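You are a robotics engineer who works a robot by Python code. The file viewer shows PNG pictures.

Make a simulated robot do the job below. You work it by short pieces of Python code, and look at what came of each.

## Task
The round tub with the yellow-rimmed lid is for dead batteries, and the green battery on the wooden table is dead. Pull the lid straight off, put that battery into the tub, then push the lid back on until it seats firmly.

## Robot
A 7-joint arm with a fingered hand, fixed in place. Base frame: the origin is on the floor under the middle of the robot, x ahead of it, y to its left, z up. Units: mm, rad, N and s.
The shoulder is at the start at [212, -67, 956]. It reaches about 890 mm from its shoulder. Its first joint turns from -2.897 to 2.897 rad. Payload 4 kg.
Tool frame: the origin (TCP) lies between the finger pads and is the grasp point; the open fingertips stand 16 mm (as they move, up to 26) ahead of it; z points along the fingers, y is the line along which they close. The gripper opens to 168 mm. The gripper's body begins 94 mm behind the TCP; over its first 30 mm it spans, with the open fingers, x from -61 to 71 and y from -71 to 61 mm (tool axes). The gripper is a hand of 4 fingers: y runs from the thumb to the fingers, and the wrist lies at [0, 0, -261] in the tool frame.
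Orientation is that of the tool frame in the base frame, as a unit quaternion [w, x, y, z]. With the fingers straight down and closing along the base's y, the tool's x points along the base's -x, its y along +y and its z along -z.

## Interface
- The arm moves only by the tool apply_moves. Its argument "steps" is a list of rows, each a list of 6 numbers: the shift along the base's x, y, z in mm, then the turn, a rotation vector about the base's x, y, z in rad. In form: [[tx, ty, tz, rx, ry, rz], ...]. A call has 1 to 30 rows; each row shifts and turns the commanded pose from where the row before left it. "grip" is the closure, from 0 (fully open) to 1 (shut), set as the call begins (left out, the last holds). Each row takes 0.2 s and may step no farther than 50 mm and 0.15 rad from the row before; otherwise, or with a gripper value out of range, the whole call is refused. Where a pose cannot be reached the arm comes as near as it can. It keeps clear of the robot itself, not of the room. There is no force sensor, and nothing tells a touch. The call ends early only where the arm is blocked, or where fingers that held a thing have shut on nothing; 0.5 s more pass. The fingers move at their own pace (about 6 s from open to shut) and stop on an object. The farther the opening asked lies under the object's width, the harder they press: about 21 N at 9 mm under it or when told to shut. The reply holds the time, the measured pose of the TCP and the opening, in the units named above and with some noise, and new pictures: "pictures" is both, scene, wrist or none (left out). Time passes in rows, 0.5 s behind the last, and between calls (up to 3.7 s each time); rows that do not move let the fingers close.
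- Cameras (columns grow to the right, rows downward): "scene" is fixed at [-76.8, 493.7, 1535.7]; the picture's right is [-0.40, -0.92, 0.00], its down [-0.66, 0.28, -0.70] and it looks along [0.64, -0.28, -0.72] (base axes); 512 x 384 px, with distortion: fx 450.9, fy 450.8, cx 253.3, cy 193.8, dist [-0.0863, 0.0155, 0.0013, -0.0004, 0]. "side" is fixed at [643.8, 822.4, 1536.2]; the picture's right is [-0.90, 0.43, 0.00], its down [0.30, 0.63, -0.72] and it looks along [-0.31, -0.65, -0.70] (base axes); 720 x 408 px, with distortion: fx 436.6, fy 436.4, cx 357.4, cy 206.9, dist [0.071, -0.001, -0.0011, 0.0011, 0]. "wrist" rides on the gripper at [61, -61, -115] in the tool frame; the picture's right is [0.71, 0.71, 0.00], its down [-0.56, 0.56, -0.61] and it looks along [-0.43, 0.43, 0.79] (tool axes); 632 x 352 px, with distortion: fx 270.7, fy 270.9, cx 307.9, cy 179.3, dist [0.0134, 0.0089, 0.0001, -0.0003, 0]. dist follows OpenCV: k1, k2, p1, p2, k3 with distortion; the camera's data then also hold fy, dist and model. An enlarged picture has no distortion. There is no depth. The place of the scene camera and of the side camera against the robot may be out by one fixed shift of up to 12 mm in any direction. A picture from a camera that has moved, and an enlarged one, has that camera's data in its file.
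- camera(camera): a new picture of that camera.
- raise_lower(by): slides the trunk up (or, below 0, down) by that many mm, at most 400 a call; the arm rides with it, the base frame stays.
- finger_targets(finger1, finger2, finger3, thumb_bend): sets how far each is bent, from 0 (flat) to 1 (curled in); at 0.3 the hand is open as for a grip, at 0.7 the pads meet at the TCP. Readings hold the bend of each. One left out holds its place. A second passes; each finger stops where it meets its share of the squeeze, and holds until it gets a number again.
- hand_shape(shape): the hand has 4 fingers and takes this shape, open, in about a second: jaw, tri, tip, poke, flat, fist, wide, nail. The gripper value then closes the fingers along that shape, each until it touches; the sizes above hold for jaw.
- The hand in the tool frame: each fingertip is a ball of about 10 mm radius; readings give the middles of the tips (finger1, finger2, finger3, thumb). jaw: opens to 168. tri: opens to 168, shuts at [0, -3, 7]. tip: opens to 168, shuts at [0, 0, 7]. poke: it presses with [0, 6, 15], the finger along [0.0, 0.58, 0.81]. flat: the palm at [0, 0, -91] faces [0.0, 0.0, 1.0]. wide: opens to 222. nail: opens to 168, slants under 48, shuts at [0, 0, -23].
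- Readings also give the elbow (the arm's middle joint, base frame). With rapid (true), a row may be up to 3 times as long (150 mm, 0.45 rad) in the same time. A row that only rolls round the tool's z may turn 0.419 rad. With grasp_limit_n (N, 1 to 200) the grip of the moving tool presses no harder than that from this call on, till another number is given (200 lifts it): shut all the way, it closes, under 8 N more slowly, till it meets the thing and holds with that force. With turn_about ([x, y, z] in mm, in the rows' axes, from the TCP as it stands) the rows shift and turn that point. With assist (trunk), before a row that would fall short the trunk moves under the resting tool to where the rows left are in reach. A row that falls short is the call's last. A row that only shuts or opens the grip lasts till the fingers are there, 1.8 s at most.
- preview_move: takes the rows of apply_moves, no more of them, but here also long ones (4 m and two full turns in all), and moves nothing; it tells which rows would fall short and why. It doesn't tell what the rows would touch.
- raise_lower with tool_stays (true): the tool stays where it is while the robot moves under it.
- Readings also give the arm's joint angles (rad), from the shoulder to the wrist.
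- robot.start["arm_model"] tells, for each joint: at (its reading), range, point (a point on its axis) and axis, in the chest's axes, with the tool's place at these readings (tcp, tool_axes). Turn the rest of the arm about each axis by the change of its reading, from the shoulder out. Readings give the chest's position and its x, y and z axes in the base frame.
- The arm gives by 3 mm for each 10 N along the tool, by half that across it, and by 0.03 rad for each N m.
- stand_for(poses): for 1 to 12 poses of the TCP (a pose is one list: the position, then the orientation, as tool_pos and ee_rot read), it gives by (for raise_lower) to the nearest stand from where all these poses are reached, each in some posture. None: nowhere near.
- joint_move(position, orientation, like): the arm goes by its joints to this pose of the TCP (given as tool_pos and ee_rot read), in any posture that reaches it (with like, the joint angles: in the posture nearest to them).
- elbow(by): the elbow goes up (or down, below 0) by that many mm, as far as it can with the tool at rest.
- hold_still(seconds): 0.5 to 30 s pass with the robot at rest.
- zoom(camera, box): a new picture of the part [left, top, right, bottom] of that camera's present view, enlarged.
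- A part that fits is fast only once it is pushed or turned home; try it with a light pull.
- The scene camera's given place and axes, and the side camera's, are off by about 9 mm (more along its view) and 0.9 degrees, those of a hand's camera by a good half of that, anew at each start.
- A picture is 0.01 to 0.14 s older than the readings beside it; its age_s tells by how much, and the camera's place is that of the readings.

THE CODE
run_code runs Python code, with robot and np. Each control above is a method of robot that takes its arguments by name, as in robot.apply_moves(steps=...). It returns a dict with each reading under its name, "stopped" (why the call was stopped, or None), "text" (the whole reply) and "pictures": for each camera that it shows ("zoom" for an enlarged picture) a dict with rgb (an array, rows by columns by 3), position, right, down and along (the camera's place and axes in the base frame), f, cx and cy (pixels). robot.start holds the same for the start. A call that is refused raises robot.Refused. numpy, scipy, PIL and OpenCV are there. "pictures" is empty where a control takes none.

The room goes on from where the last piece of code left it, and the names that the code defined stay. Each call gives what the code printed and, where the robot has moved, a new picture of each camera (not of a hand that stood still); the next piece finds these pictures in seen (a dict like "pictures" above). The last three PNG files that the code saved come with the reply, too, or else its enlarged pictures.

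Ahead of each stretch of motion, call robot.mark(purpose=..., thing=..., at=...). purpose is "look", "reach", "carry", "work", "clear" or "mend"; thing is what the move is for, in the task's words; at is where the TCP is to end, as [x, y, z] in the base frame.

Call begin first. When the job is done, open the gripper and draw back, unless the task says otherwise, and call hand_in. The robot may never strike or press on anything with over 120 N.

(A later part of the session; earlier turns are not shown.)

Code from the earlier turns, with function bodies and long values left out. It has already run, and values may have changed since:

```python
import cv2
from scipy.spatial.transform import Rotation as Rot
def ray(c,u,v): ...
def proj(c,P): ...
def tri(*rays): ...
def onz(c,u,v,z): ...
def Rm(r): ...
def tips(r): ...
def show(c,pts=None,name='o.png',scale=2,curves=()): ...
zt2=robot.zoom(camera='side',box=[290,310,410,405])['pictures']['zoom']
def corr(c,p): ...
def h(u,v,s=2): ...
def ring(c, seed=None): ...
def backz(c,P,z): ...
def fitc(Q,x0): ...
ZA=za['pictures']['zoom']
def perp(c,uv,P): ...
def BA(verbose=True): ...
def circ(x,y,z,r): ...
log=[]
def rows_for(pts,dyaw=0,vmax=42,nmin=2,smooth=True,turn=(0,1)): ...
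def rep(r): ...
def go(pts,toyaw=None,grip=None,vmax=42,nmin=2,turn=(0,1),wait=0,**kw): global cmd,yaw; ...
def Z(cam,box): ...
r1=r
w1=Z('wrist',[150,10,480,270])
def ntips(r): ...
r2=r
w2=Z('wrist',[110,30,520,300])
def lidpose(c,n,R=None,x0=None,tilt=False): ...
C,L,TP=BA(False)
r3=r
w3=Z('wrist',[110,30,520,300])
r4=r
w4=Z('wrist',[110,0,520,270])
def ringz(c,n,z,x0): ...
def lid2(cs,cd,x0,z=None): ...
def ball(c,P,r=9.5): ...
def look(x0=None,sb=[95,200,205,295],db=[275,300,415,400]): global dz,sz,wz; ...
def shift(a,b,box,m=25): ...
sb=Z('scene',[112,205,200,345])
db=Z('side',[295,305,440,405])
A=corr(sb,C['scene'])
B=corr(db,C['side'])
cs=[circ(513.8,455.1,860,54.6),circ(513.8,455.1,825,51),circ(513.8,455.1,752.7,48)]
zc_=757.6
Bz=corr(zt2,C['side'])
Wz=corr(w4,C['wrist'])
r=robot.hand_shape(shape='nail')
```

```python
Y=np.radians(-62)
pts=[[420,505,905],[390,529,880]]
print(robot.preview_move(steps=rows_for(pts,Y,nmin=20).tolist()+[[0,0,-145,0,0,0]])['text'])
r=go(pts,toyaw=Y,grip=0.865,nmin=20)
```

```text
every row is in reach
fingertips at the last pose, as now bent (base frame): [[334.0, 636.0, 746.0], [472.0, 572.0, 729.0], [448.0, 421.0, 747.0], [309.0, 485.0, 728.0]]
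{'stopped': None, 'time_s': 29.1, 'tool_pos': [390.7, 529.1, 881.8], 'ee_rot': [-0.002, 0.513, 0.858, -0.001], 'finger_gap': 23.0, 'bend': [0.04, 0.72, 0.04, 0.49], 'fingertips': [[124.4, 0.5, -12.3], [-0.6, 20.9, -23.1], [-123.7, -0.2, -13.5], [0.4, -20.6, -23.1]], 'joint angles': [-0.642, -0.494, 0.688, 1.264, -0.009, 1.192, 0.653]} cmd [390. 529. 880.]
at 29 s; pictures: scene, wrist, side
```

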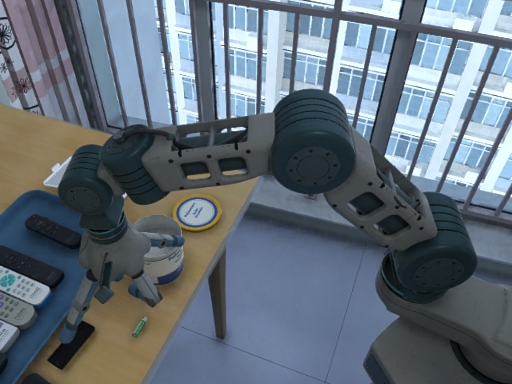

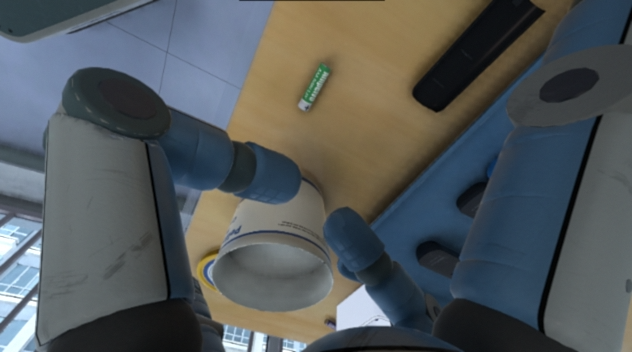

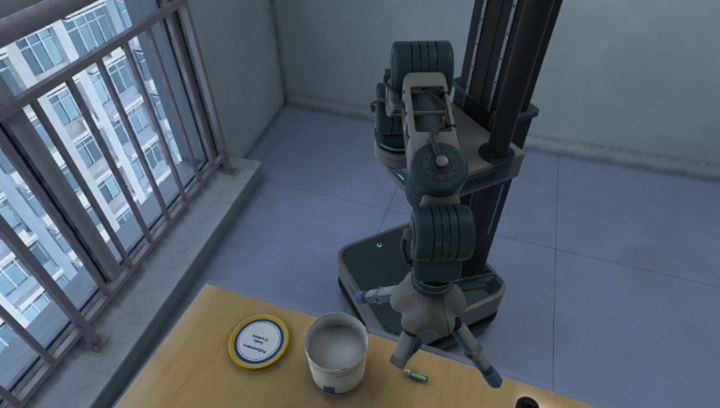

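```python
r10=r;T=tips(r)
s10=Z('scene',[45,220,205,355]);d10=Z('side',[340,280,510,400]);w10=Z('wrist',[150,45,450,300])
for c,n,f in((s10,'scene','a.png'),(d10,'side','b.png'),(w10,'wrist','c.png')):
    cc=corr(c,C[n]);show(cc,np.vstack([T,[405,514,756],[374.5,544,756]]),f,curves=[ball(cc,p) for p in T])
```

```text
at 29 s; pictures: a.png, b.png, c.png
```

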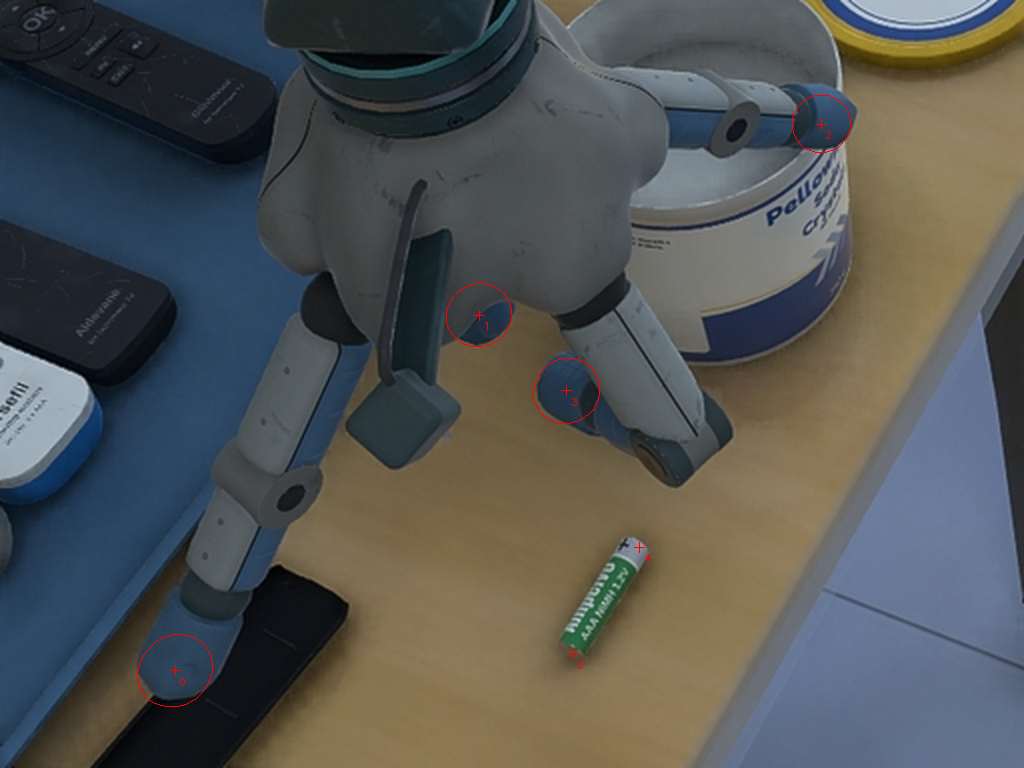

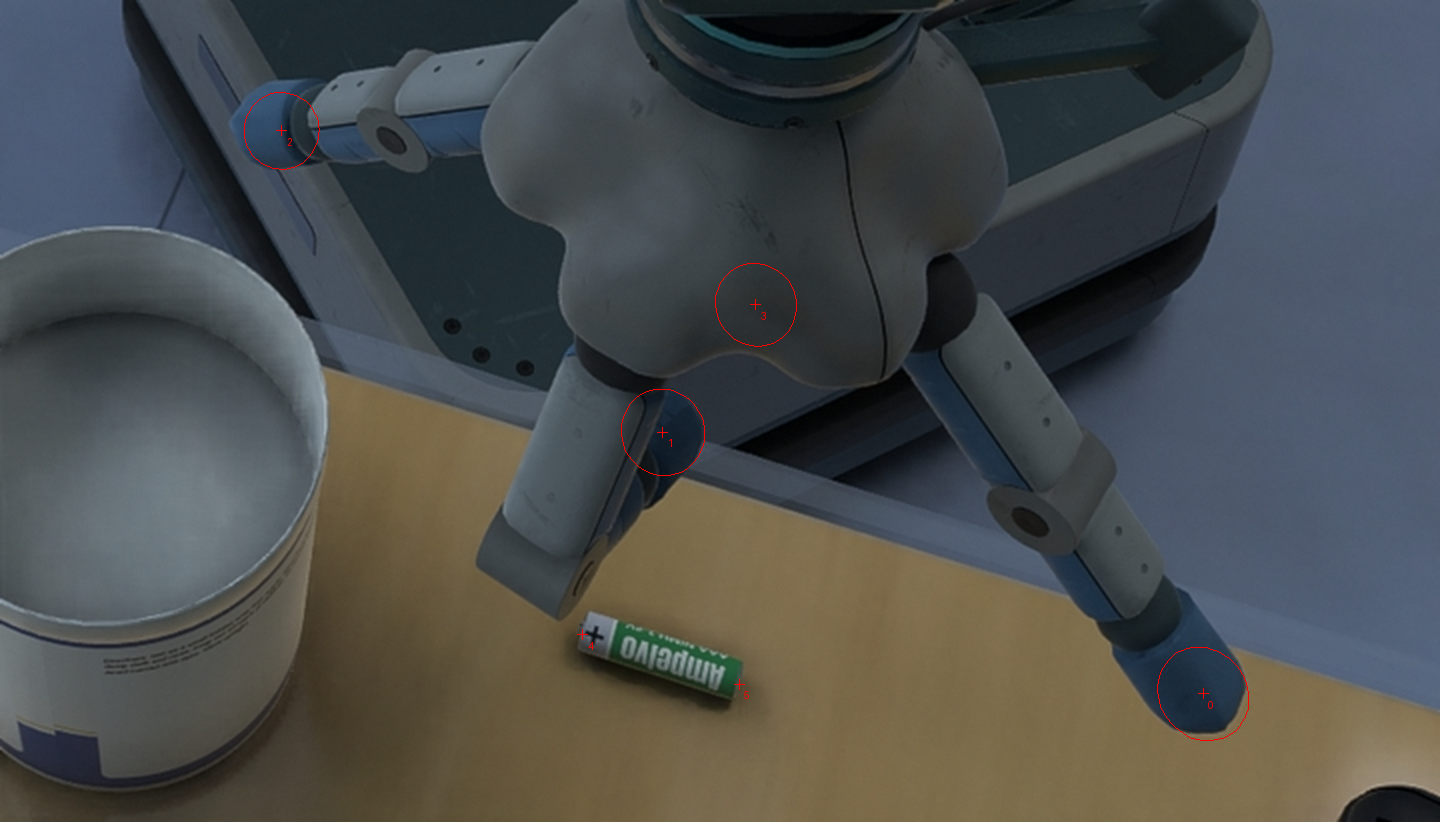

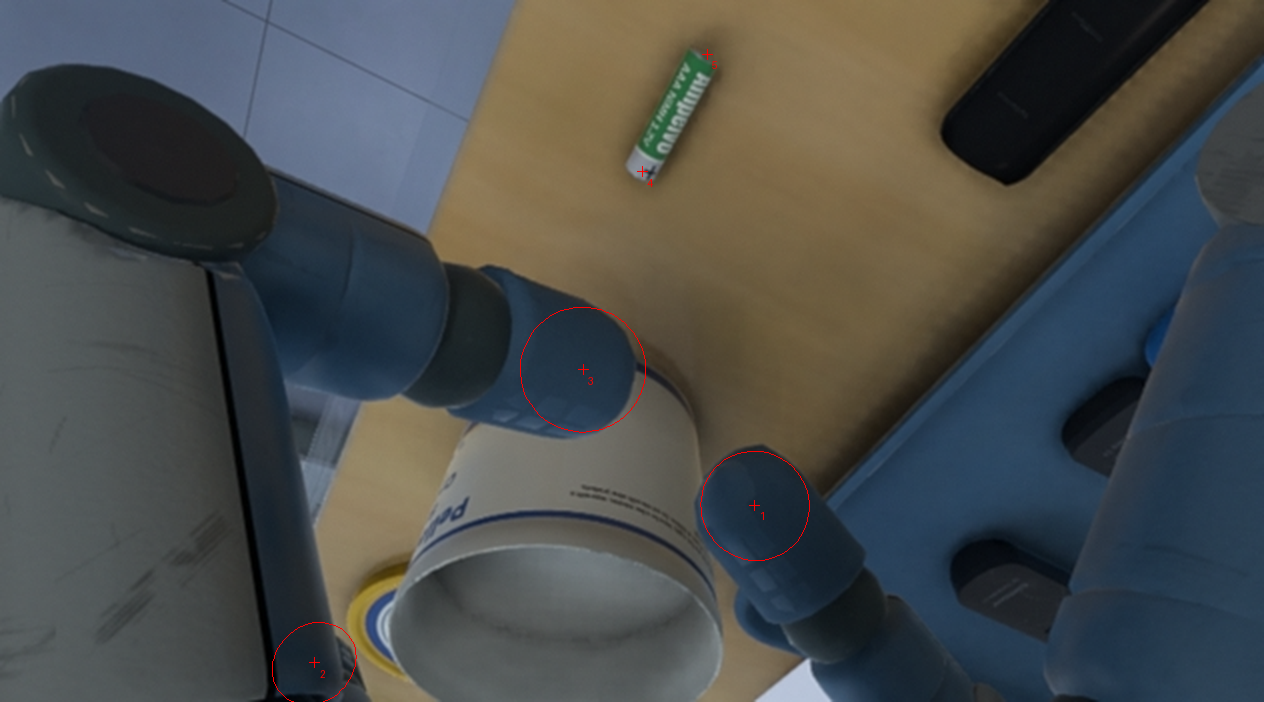

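```python
Wc=corr(w10,C['wrist'])
for z in (756,758):print(onz(Wc,*h(639,174),z),onz(Wc,*h(704,56),z))
r=robot.finger_targets(finger1=0.565,finger2=0.64,finger3=0.565,thumb_bend=0.64);rep(r)
```

```text
[405.498 512.661 756.   ] [374.771 542.906 756.   ]
[404.683 512.99  758.   ] [374.214 542.98  758.   ]
{'stopped': None, 'time_s': 30.4, 'tool_pos': [391.0, 529.1, 881.7], 'ee_rot': [-0.002, 0.513, 0.858, -0.001], 'finger_gap': 91.7, 'bend': [0.21, 0.75, 0.21, 0.6], 'fingertips': [[104.6, -0.1, 2.1], [-0.1, 13.3, -19.9], [-104.3, 0.2, 2.3], [0.3, -9.5, -16.6]], 'joint angles': [-0.642, -0.494, 0.688, 1.264, -0.009, 1.192, 0.651]} cmd [390. 529. 880.]
at 30 s; pictures: scene, wrist, side
```

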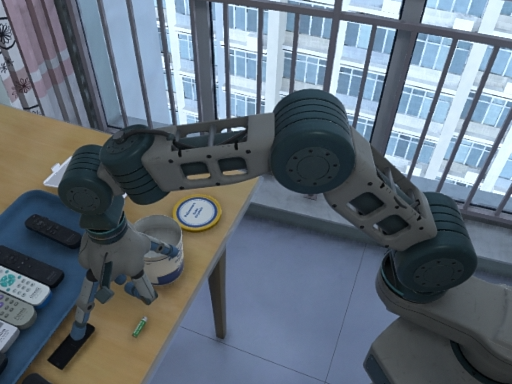

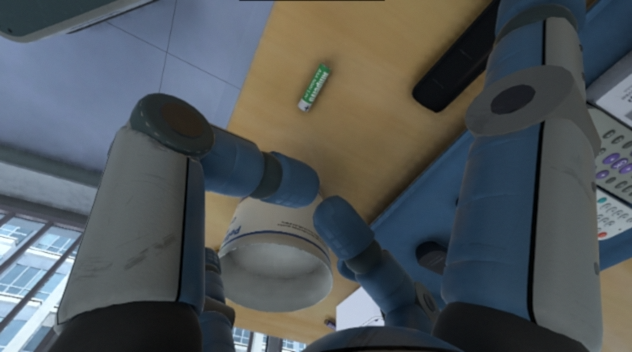

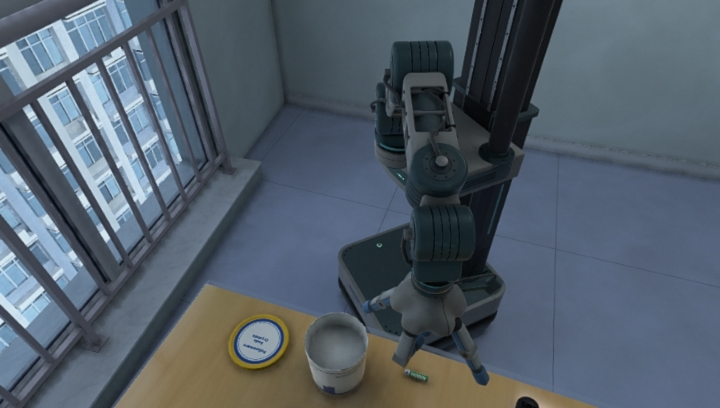

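```python
robot.mark(purpose='reach',thing='the green battery',at=[390,528,766])
r=go([[389.5,528,815]],nmin=12)
```

```text
{'stopped': None, 'time_s': 33.3, 'tool_pos': [390.5, 529.1, 815.1], 'ee_rot': [-0.002, 0.513, 0.858, -0.001], 'finger_gap': 57.1, 'bend': [0.41, 0.75, 0.42, 0.64], 'fingertips': [[68.0, 0.0, 13.3], [0.6, 7.0, -9.3], [-65.9, 0.1, 14.6], [0.1, -22.6, 7.0]], 'joint angles': [-0.628, -0.513, 0.784, 1.337, -0.007, 1.021, 0.654]} cmd [389.5 528.  815. ]
at 33 s; pictures: scene, wrist, side
```

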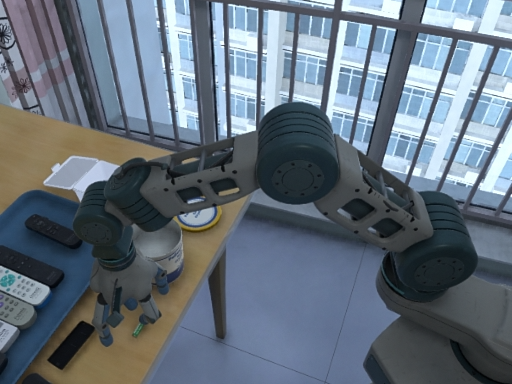

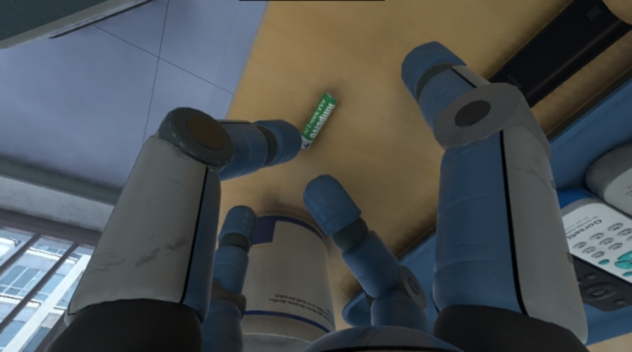

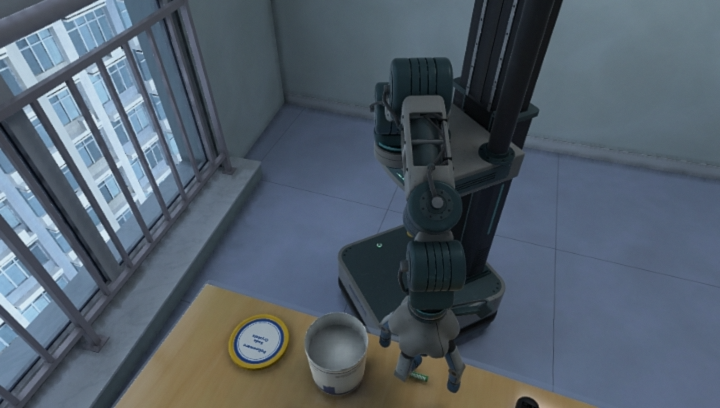

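```python
q=robot.camera(camera='wrist');print(q['text'])
show(q['pictures']['wrist'],None,'c.png')
```

```text
taken
at 33 s; pictures: c.png
```

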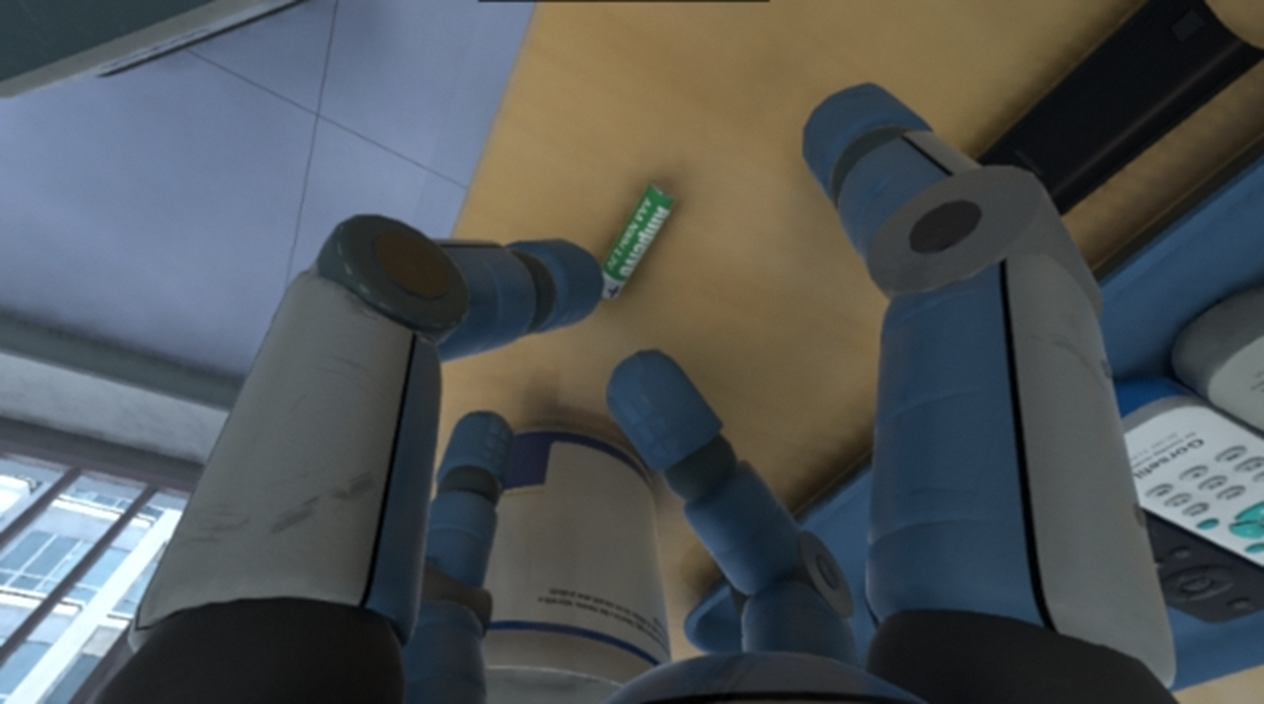

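```python
r=robot.finger_targets(finger1=0.565,finger2=0.64,finger3=0.565);rep(r)
```

```text
{'stopped': None, 'time_s': 34.6, 'tool_pos': [390.6, 529.1, 815.2], 'ee_rot': [-0.002, 0.513, 0.858, -0.001], 'finger_gap': 48.5, 'bend': [0.46, 0.71, 0.45, 0.64], 'fingertips': [[59.2, 0.1, 14.5], [-0.4, 13.7, -1.1], [-60.0, -0.3, 13.7], [0.1, -22.6, 7.0]], 'joint angles': [-0.628, -0.513, 0.784, 1.337, -0.007, 1.021, 0.654]} cmd [389.5 528.  815. ]
at 35 s; pictures: scene, wrist, side
```

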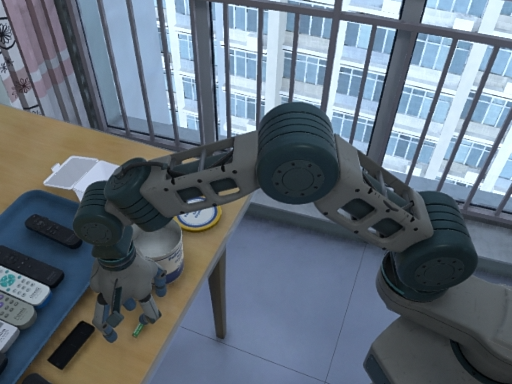

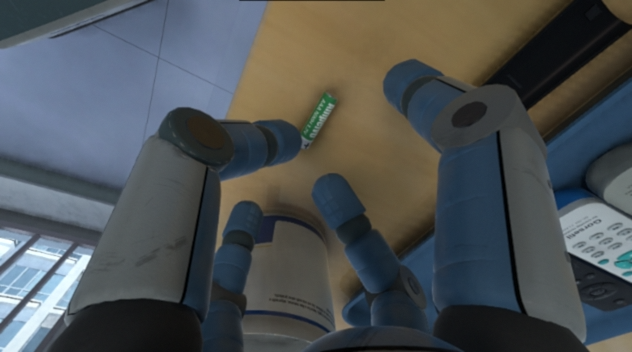

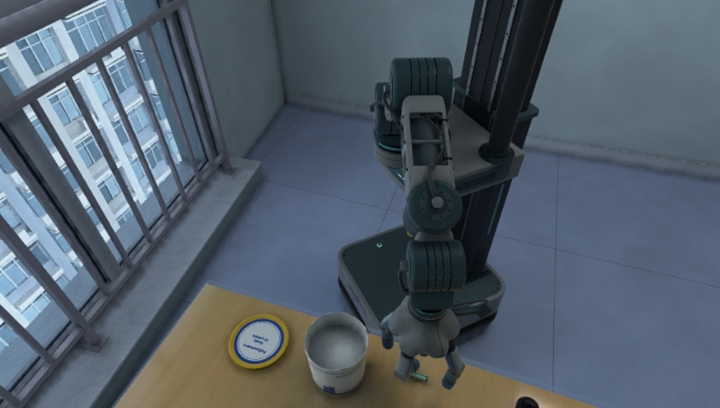

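```python
r=go([[389.3,527.3,790]],toyaw=np.radians(-44.5),nmin=13,grasp_limit_n=5)
w11=Z('wrist',[220,70,420,250]);Wc=corr(w11,C['wrist']);T=tips(r)
show(Wc,np.vstack([T,[405.2,512.8,756],[374.5,543,756]]),'c.png',curves=[ball(Wc,p) for p in T])
```

```text
{'stopped': None, 'time_s': 37.5, 'tool_pos': [391.2, 527.9, 790.1], 'ee_rot': [-0.001, 0.378, 0.926, -0.001], 'finger_gap': 44.7, 'bend': [0.48, 0.64, 0.45, 0.64], 'fingertips': [[54.0, -0.4, 13.2], [0.4, 22.0, 7.0], [-58.7, -0.4, 14.6], [0.1, -22.6, 7.0]], 'joint angles': [-0.6, -0.55, 0.841, 1.332, -0.003, 0.972, 0.358]} cmd [389.3 527.3 790. ]
at 37 s; pictures: scene, wrist, side, c.png
```

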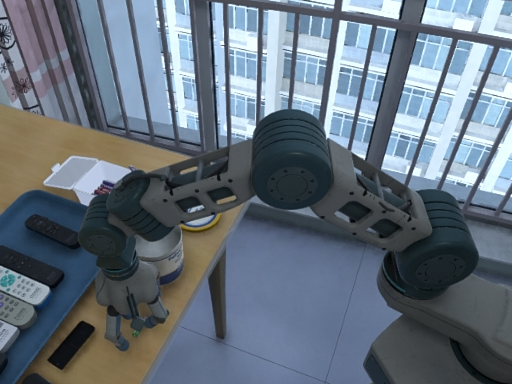

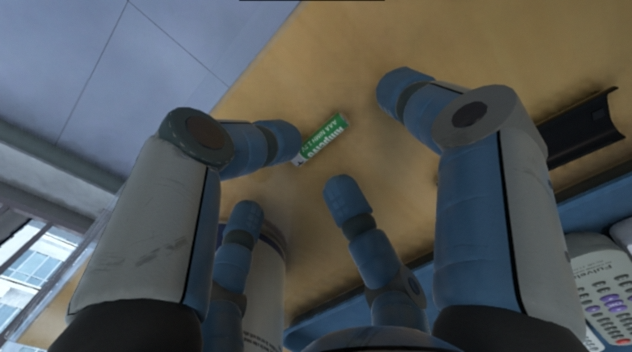

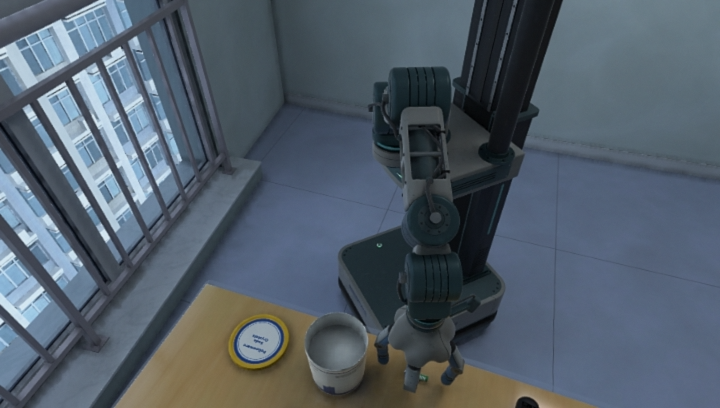

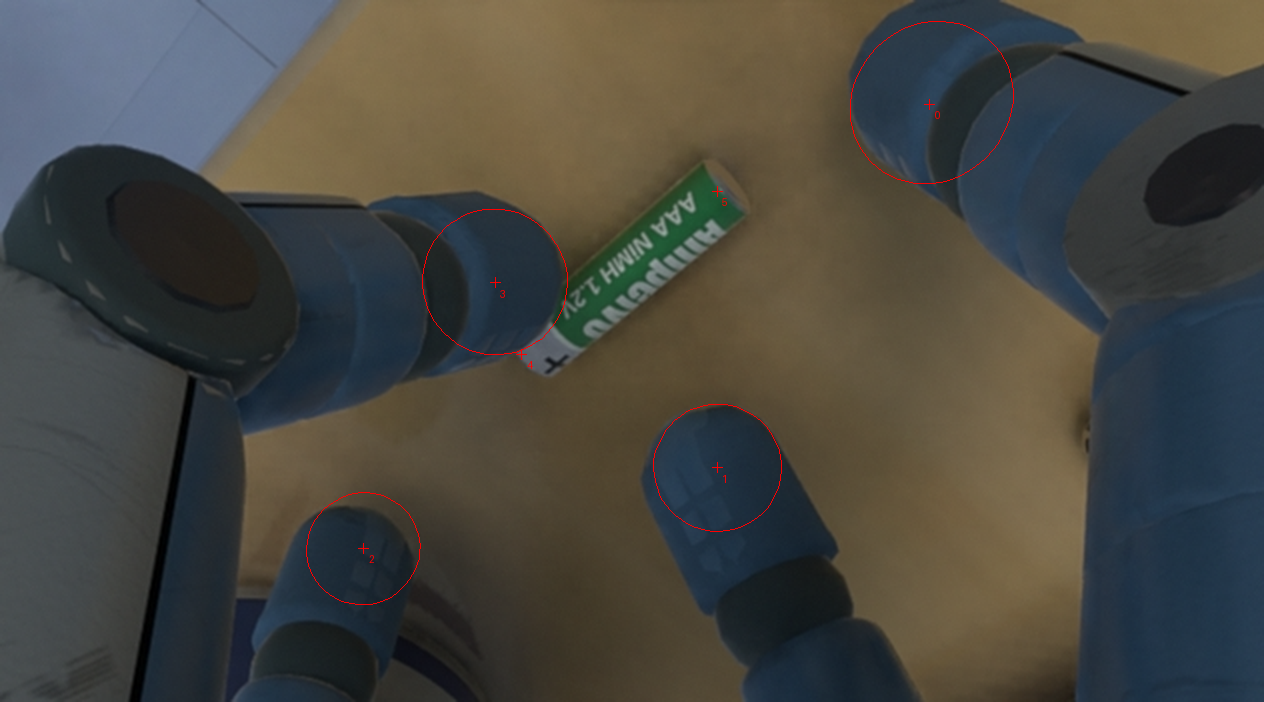

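```python
Wc=corr(w11,C['wrist'])
Pm=tri(ray(Wc,*h(727,186)),ray(corr(w10,C['wrist']),*h(704,56)),ray(corr(w4,C['wrist']),549,49.5));print(Pm, onz(Wc,*h(727,186),756),onz(Wc,*h(527,357),756))
robot.mark(purpose='mend',thing='the green battery',at=[389,527.5,785])
r=go([[369,543,797]],nmin=3,grasp_limit_n=12)
r=robot.hand_shape(shape='jaw');rep(r)
rows=[[0]*6]*3+rows_for([[388.5,527.3,785]],nmin=15).tolist()
r=robot.apply_moves(steps=rows,grip=0.665);cmd=np.array([388.5,527.3,785.]);rep(r)
w12=Z('wrist',[220,70,420,250]);Wc=corr(w12,C['wrist']);T=tips(r);r12=r
show(Wc,np.vstack([T,[405.2,512.8,756],[374.5,543,756]]),'c.png',curves=[ball(Wc,p) for p in T])
```

```text
(array([373.914, 543.889, 757.42 ]), [0.9654543120654798, 1.0260888257646614, 0.6927909215179499]) [373.608 544.419 756.   ] [405.694 513.693 756.   ]
{'stopped': None, 'time_s': 38.5, 'tool_pos': [370.6, 541.9, 796.9], 'ee_rot': [-0.001, 0.378, 0.926, -0.002], 'finger_gap': 38.4, 'bend': [0.51, 0.64, 0.48, 0.64], 'fingertips': [[47.5, -0.4, 10.4], [0.4, 22.0, 7.0], [-53.6, -0.2, 12.0], [0.1, -22.6, 7.0]], 'joint angles': [-0.639, -0.553, 0.838, 1.312, -0.003, 0.995, 0.398]} cmd [369. 543. 797.]
{'stopped': None, 'time_s': 39.4, 'tool_pos': [370.6, 541.8, 796.9], 'ee_rot': [-0.001, 0.378, 0.926, -0.001], 'finger_gap': 167.5, 'bend': [0.31, 0.33, 0.31, 0.3], 'fingertips': [[91.4, 0.9, 7.8], [0.2, 88.2, 9.1], [-92.0, 0.1, 6.8], [0.6, -89.4, 8.6]], 'joint angles': [-0.637, -0.552, 0.838, 1.312, -0.003, 0.995, 0.398]} cmd [369. 543. 797.]
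{'stopped': None, 'time_s': 45.0, 'tool_pos': [388.7, 526.2, 784.1], 'ee_rot': [-0.001, 0.378, 0.926, -0.001], 'finger_gap': 55.7, 'bend': [0.57, 0.57, 0.57, 0.57], 'fingertips': [[38.0, -0.4, 7.1], [-0.4, 37.5, 6.9], [-36.7, -0.3, 6.7], [-0.1, -37.2, 6.5]], 'joint angles': [-0.6, -0.552, 0.848, 1.342, -0.003, 0.953, 0.36]} cmd [388.5 527.3 785. ]
at 45 s; pictures: scene, wrist, side, c.png
```

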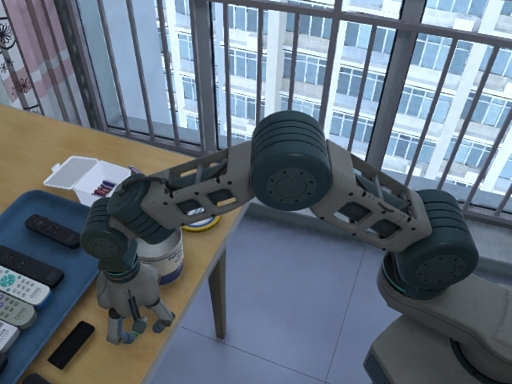

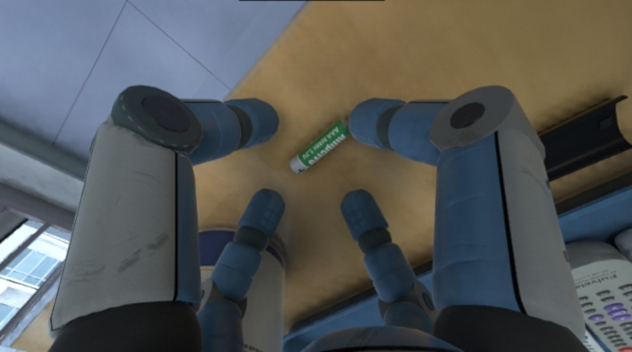

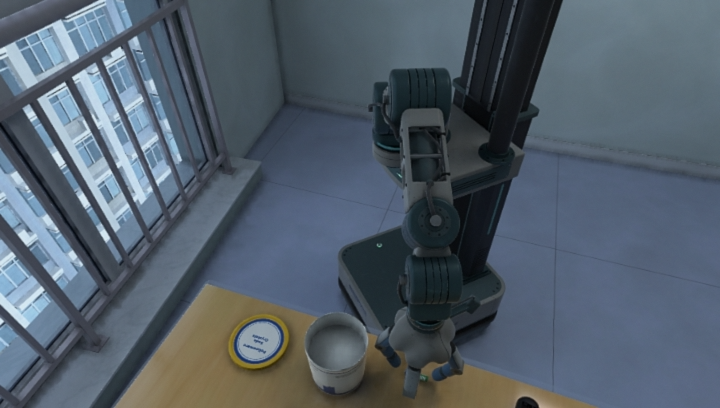

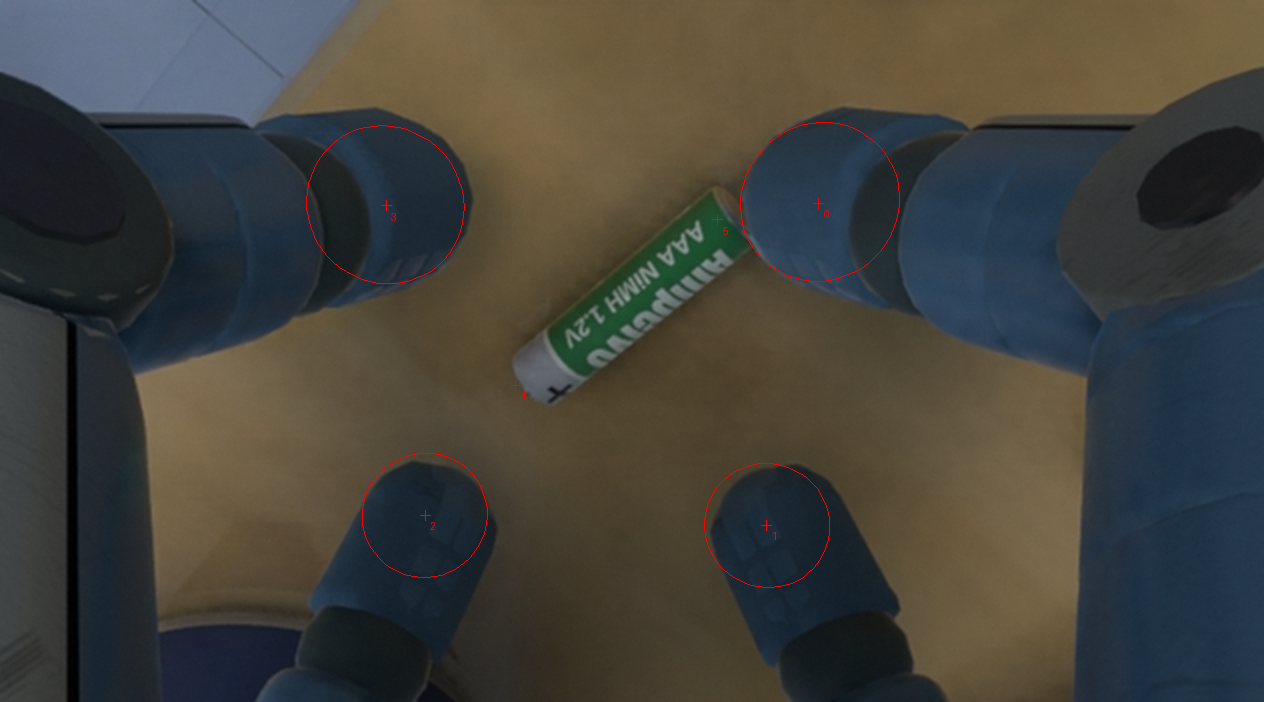

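```python
R0=Rm(robot.start);p0=np.array(robot.start['tool_pos'])
def intool(c):
    # wrist camera in a frame at the TCP with axes (-x_tool, y_tool, -z_tool): level, z up
    d=dict(c);F=np.diag([-1,1,-1.])
    d['position']=np.array([-61.1,-61.1,115.3]);d['right']=np.array([-.7071,.7071,0]);d['down']=np.array([.558,.558,.6142]);d['along']=np.array([.4343,.4343,-.7892])
    return corr(d,C['wrist'])
for w,rr in((w1,r1),(w2,r2),(w3,r3),(w4,r4),(w10,r10),(w12,r12)):
    print(Rm(rr).T@(w['position']-rr['tool_pos']),Rm(rr).T@w['along'])
Wt=intool(w12)
for z in(-27,-29,-31):
    a=onz(Wt,*h(735,215),z);b=onz(Wt,*h(531,384),z);print(a,b,np.linalg.norm(a-b))
    print('  edges',[onz(Wt,*h(*p),z)[1].round(2) for p in((711,192),(750,252),(522,349),(566,397))])
print('fingers',[onz(Wt,*h(*p),-6.8) for p in((820,198),(772,525),(430,521),(390,200))])
print(w12['position'],r12['tool_pos'])
```

```text
[  63.25   -61.402 -113.751] [-0.436  0.435  0.788]
[  60.754  -60.346 -116.538] [-0.436  0.437  0.787]
[  61.654  -60.909 -115.855] [-0.437  0.436  0.787]
[  61.954  -61.707 -115.253] [-0.437  0.436  0.787]
[  61.165  -61.146 -114.923] [-0.437  0.435  0.787]
[  62.54   -59.624 -114.776] [-0.434  0.434  0.79 ]
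[-22.744   1.684 -27.   ] [ 20.464   1.997 -27.   ] 43.20827481849381
  edges [np.float64(-3.48), np.float64(7.88), np.float64(-3.73), np.float64(7.81)]
[-22.221   2.599 -29.   ] [ 21.606   2.916 -29.   ] 43.828272270647794
  edges [np.float64(-2.64), np.float64(8.88), np.float64(-2.89), np.float64(8.81)]
[-21.699   3.514 -31.   ] [ 22.749   3.836 -31.   ] 44.44826972280178
  edges [np.float64(-1.79), np.float64(9.89), np.float64(-2.06), np.float64(9.82)]
fingers [array([-36.912,  -2.117,  -6.8  ]), array([ 1.618, 37.039, -6.8  ]), array([39.293, -0.088, -6.8  ]), array([  1.11 , -38.657,  -6.8  ])]
[302.6 527.5 899.1] [388.7, 526.2, 784.1]
at 45 s; pictures: none, as the robot has not moved
```

```python
robot.mark(purpose='reach',thing='the green battery',at=[389.3,529.7,766.5])
r=go([[389.3,529.7,766.5]],vmax=7,grip=0.69)
w13=Z('wrist',[240,90,400,230]);Wt=intool(w13)
T=np.array(r['fingertips'])*[-1,1,-1]
show(Wt,np.vstack([T,[-22,0,-10.5],[22,0,-10.5]]),'c.png',curves=[ball(Wt,p) for p in T])
s13=Z('scene',[100,295,180,360]);show(s13,None,'a.png')
```

```text
{'stopped': None, 'time_s': 46.4, 'tool_pos': [390.4, 529.8, 767.9], 'ee_rot': [-0.002, 0.378, 0.926, 0.0], 'finger_gap': 52.8, 'bend': [0.58, 0.58, 0.58, 0.57], 'fingertips': [[34.5, 0.3, 7.5], [-0.6, 36.1, 6.2], [-34.7, -0.2, 5.8], [-0.4, -34.7, 6.1]], 'joint angles': [-0.609, -0.541, 0.892, 1.325, -0.007, 0.925, 0.358]} cmd [389.3 529.7 766.5]
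at 46 s; pictures: scene, wrist, side, c.png, a.png
```

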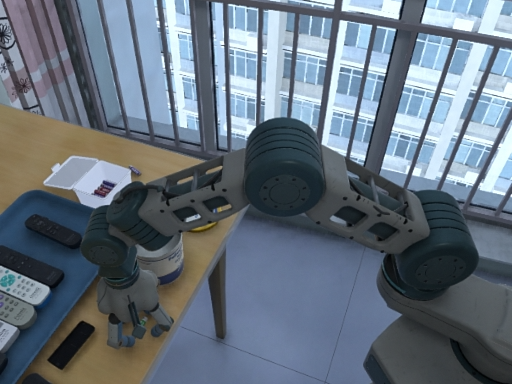

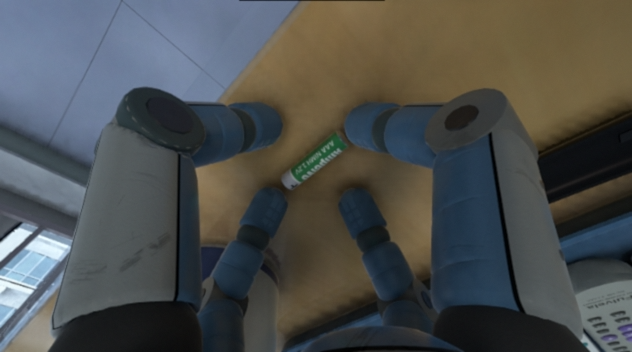

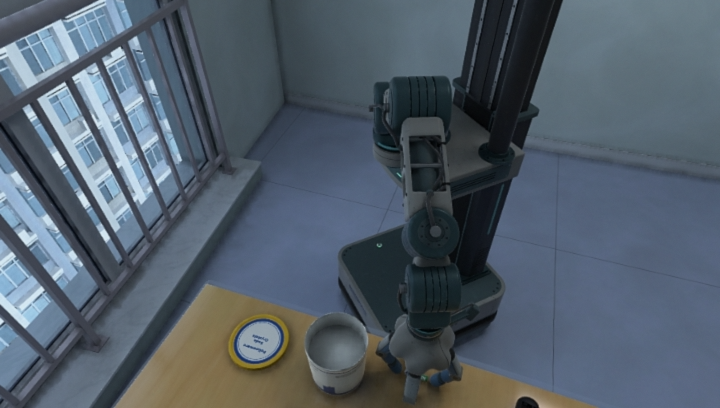

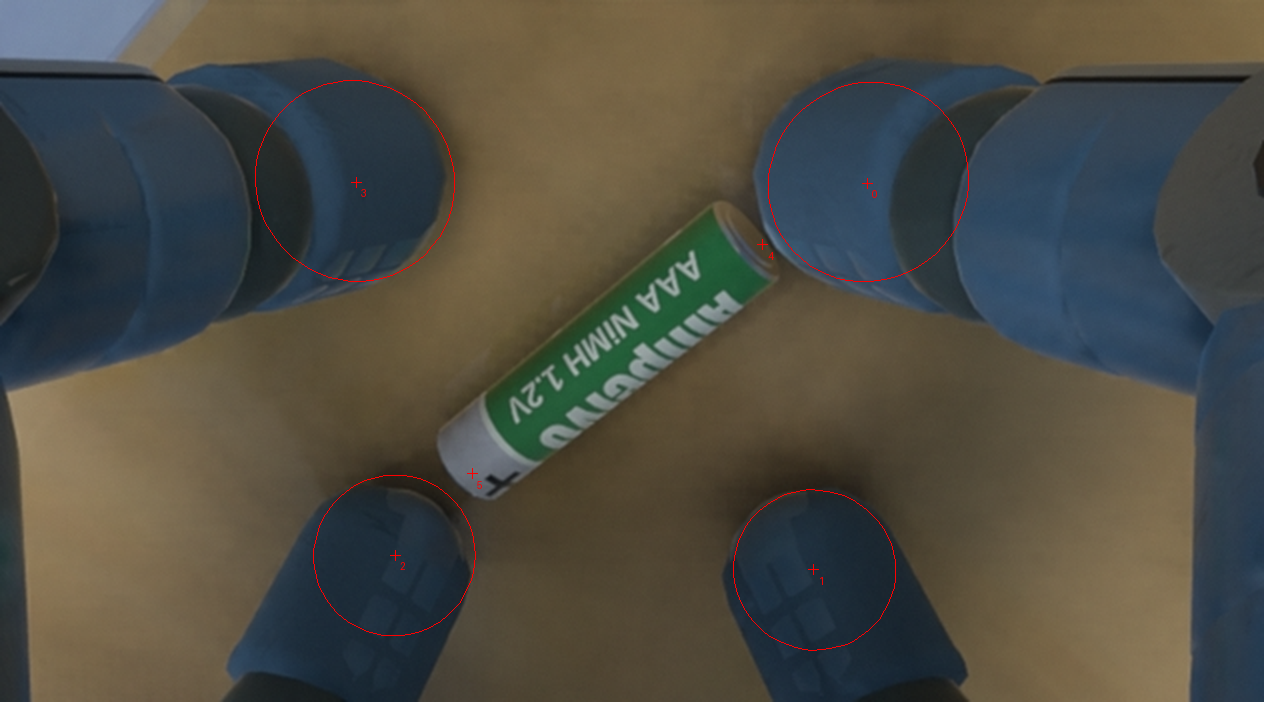

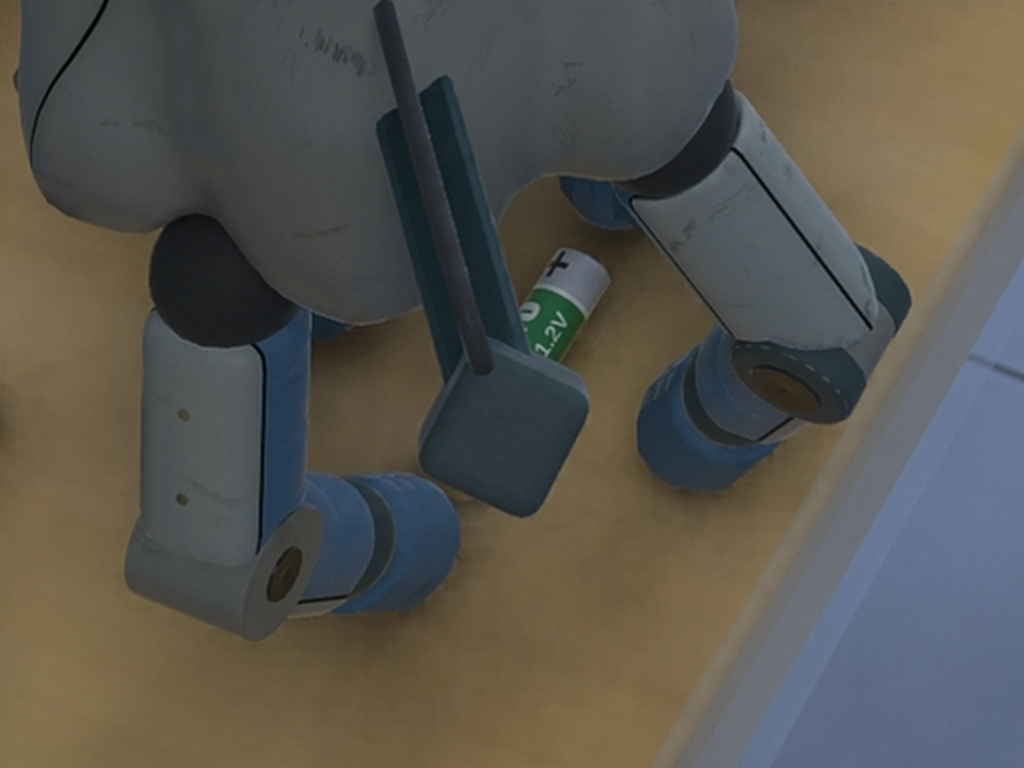

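```python
def ortho(c,z,half=(30,10),s=10,ctr=(0,0)):
    xs=np.arange(-half[0],half[0],1/s)+ctr[0];ys=np.arange(-half[1],half[1],1/s)+ctr[1]
    X,Yy=np.meshgrid(xs,ys);uv=proj(c,np.c_[X.ravel(),Yy.ravel(),np.full(X.size,z)]).astype(np.float32)
    return cv2.remap(c['rgb'],uv[:,0].reshape(X.shape),uv[:,1].reshape(X.shape),cv2.INTER_CUBIC)
a=ortho(intool(w12),-28+4.5,(19,3),ctr=(-2,0))
for dz in np.arange(12,21,1.):
    b=ortho(intool(w13),-28+4.5+dz,(25,9),ctr=(-2,0));M=cv2.matchTemplate(b,a,cv2.TM_CCOEFF_NORMED);j,i=np.unravel_index(M.argmax(),M.shape)
    print(dz,M.max(),(i-60)/10,(j-60)/10)
am=robot.start['arm_model']
def fk(r):
    Rr=np.eye(3);t=np.zeros(3)
    for q,q0,p,ax in zip(r['joint angles'],am['at'],am['point'],am['axis']):
        Ri=Rot.from_rotvec(np.array(ax)*(q-q0)).as_matrix();p=np.array(p);t=t+Rr@(p-Ri@p);Rr=Rr@Ri
    return Rr@np.array(am['tcp'])+t+r['chest position']
for rr in log[-16:]:print(rr['tool_pos'],fk(rr))
```

```text
12.0 0.78720903 3.8 -1.0
13.0 0.8524548 3.4 -1.5
14.0 0.90932745 2.9 -2.0
15.0 0.94807214 2.5 -2.4
16.0 0.97296184 2.0 -2.9
17.0 0.96734804 1.5 -3.4
18.0 0.93746275 1.1 -3.9
19.0 0.8904444 0.6 -4.4
20.0 0.8269619 0.1 -4.9
[513.2, 455.0, 868.9] [514.649 454.89  870.213]
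[629.9, 334.6, 778.7] [630.973 334.693 779.674]
[630.9, 334.3, 768.1] [631.174 335.145 769.6  ]
[630.6, 334.6, 767.4] [631.99  333.563 767.053]
[630.5, 334.7, 767.0] [631.207 333.588 766.042]
[600.3, 360.9, 905.3] [600.428 359.903 905.089]
[600.6, 360.7, 905.0] [600.621 360.603 905.662]
[390.7, 529.1, 881.8] [391.331 529.111 881.31 ]
[391.0, 529.1, 881.7] [391.431 529.111 881.31 ]
[390.5, 529.1, 815.1] [390.962 528.721 815.941]
[390.6, 529.1, 815.2] [390.962 528.721 815.941]
[391.2, 527.9, 790.1] [391.09  527.77  790.176]
[370.6, 541.9, 796.9] [370.    543.033 796.765]
[370.6, 541.8, 796.9] [371.429 542.236 796.765]
[388.7, 526.2, 784.1] [389.911 527.486 784.297]
[390.4, 529.8, 767.9] [389.969 530.781 767.752]
at 46 s; pictures: none, as the robot has not moved
```

```python
r=go([[389.2,529.2,767.6]],grip=0.93,nmin=1,wait=8,grasp_limit_n=8)
w14=Z('wrist',[240,90,400,230]);show(w14,None,'c.png')
```

```text
{'stopped': None, 'time_s': 48.3, 'tool_pos': [390.9, 529.4, 768.4], 'ee_rot': [-0.002, 0.378, 0.926, 0.0], 'finger_gap': 32.2, 'bend': [0.61, 0.69, 0.61, 0.64], 'fingertips': [[29.5, 0.3, 6.4], [-0.7, 15.1, 2.4], [-27.5, -0.3, 7.2], [0.3, -18.5, 2.9]], 'joint angles': [-0.607, -0.543, 0.89, 1.328, -0.007, 0.923, 0.358]} cmd [389.2 529.2 767.6]
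at 49 s; pictures: scene, wrist, side, c.png
```

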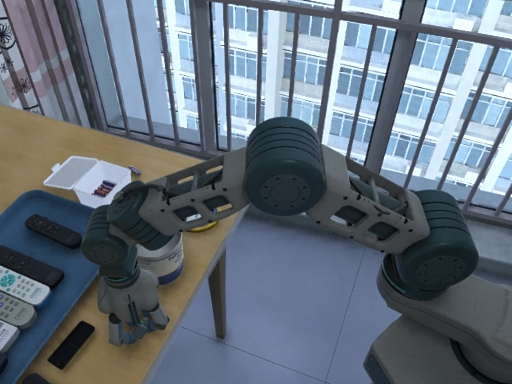

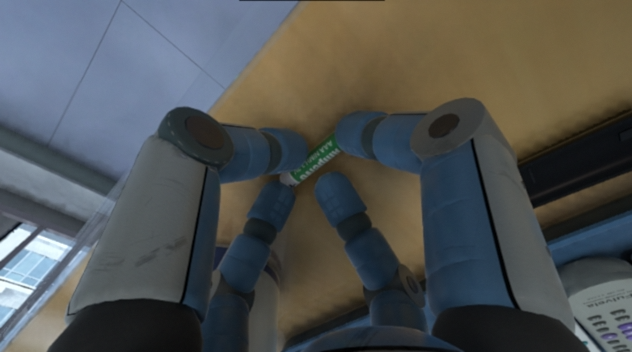

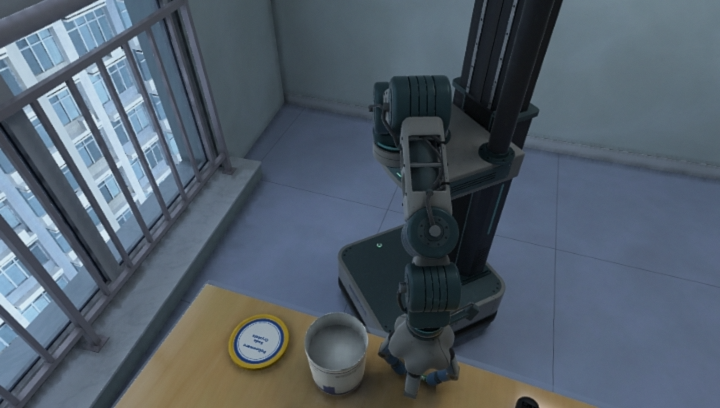

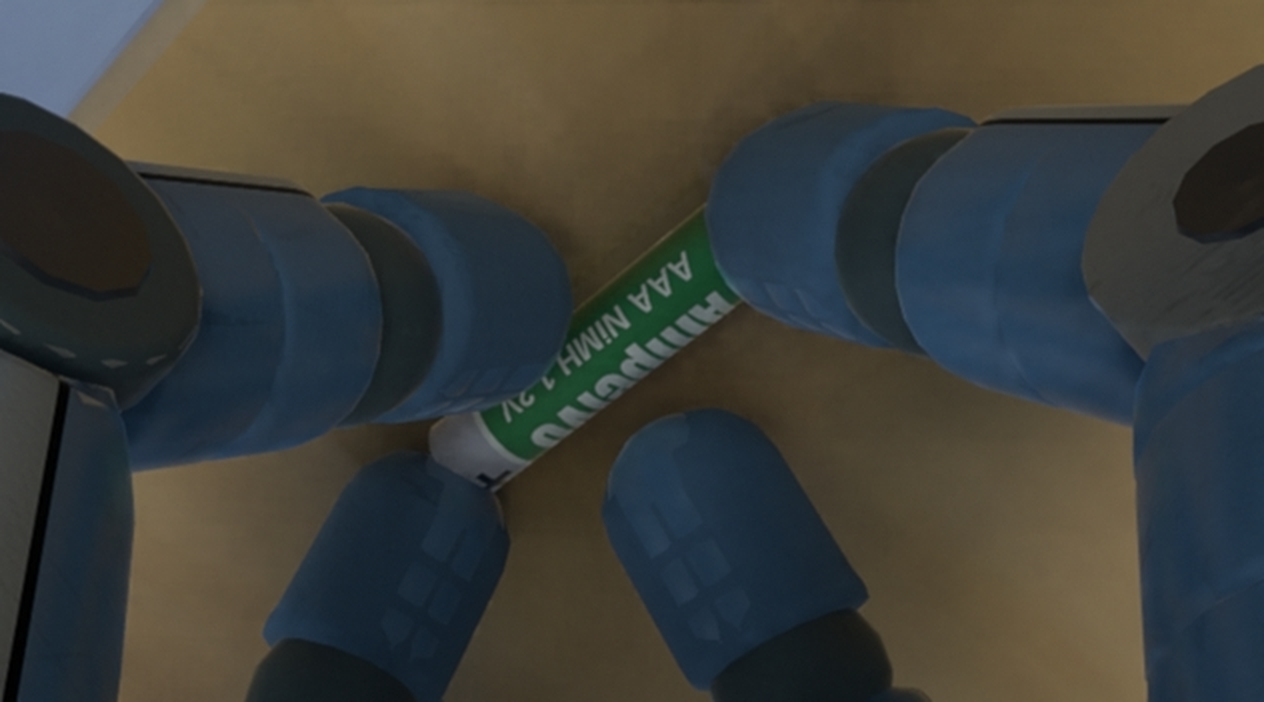

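```python
robot.mark(purpose='carry',thing='the green battery',at=[514,455,848])
r=go([[389.2,529.2,778]],vmax=4)
w15=Z('wrist',[240,90,400,230]);show(w15,None,'c.png');print(shift(w14,w15,(290,140,350,195),40))
```

```text
{'stopped': None, 'time_s': 49.7, 'tool_pos': [389.2, 528.5, 777.2], 'ee_rot': [-0.001, 0.378, 0.926, -0.001], 'finger_gap': 31.8, 'bend': [0.61, 0.69, 0.61, 0.64], 'fingertips': [[29.5, 0.3, 6.4], [-0.7, 15.1, 2.4], [-27.5, -0.3, 7.2], [0.3, -18.5, 2.9]], 'joint angles': [-0.607, -0.543, 0.869, 1.33, -0.003, 0.946, 0.358]} cmd [389.2 529.2 778. ]
(-1, 0, 0.9764646887779236)
at 50 s; pictures: scene, wrist, side, c.png
```

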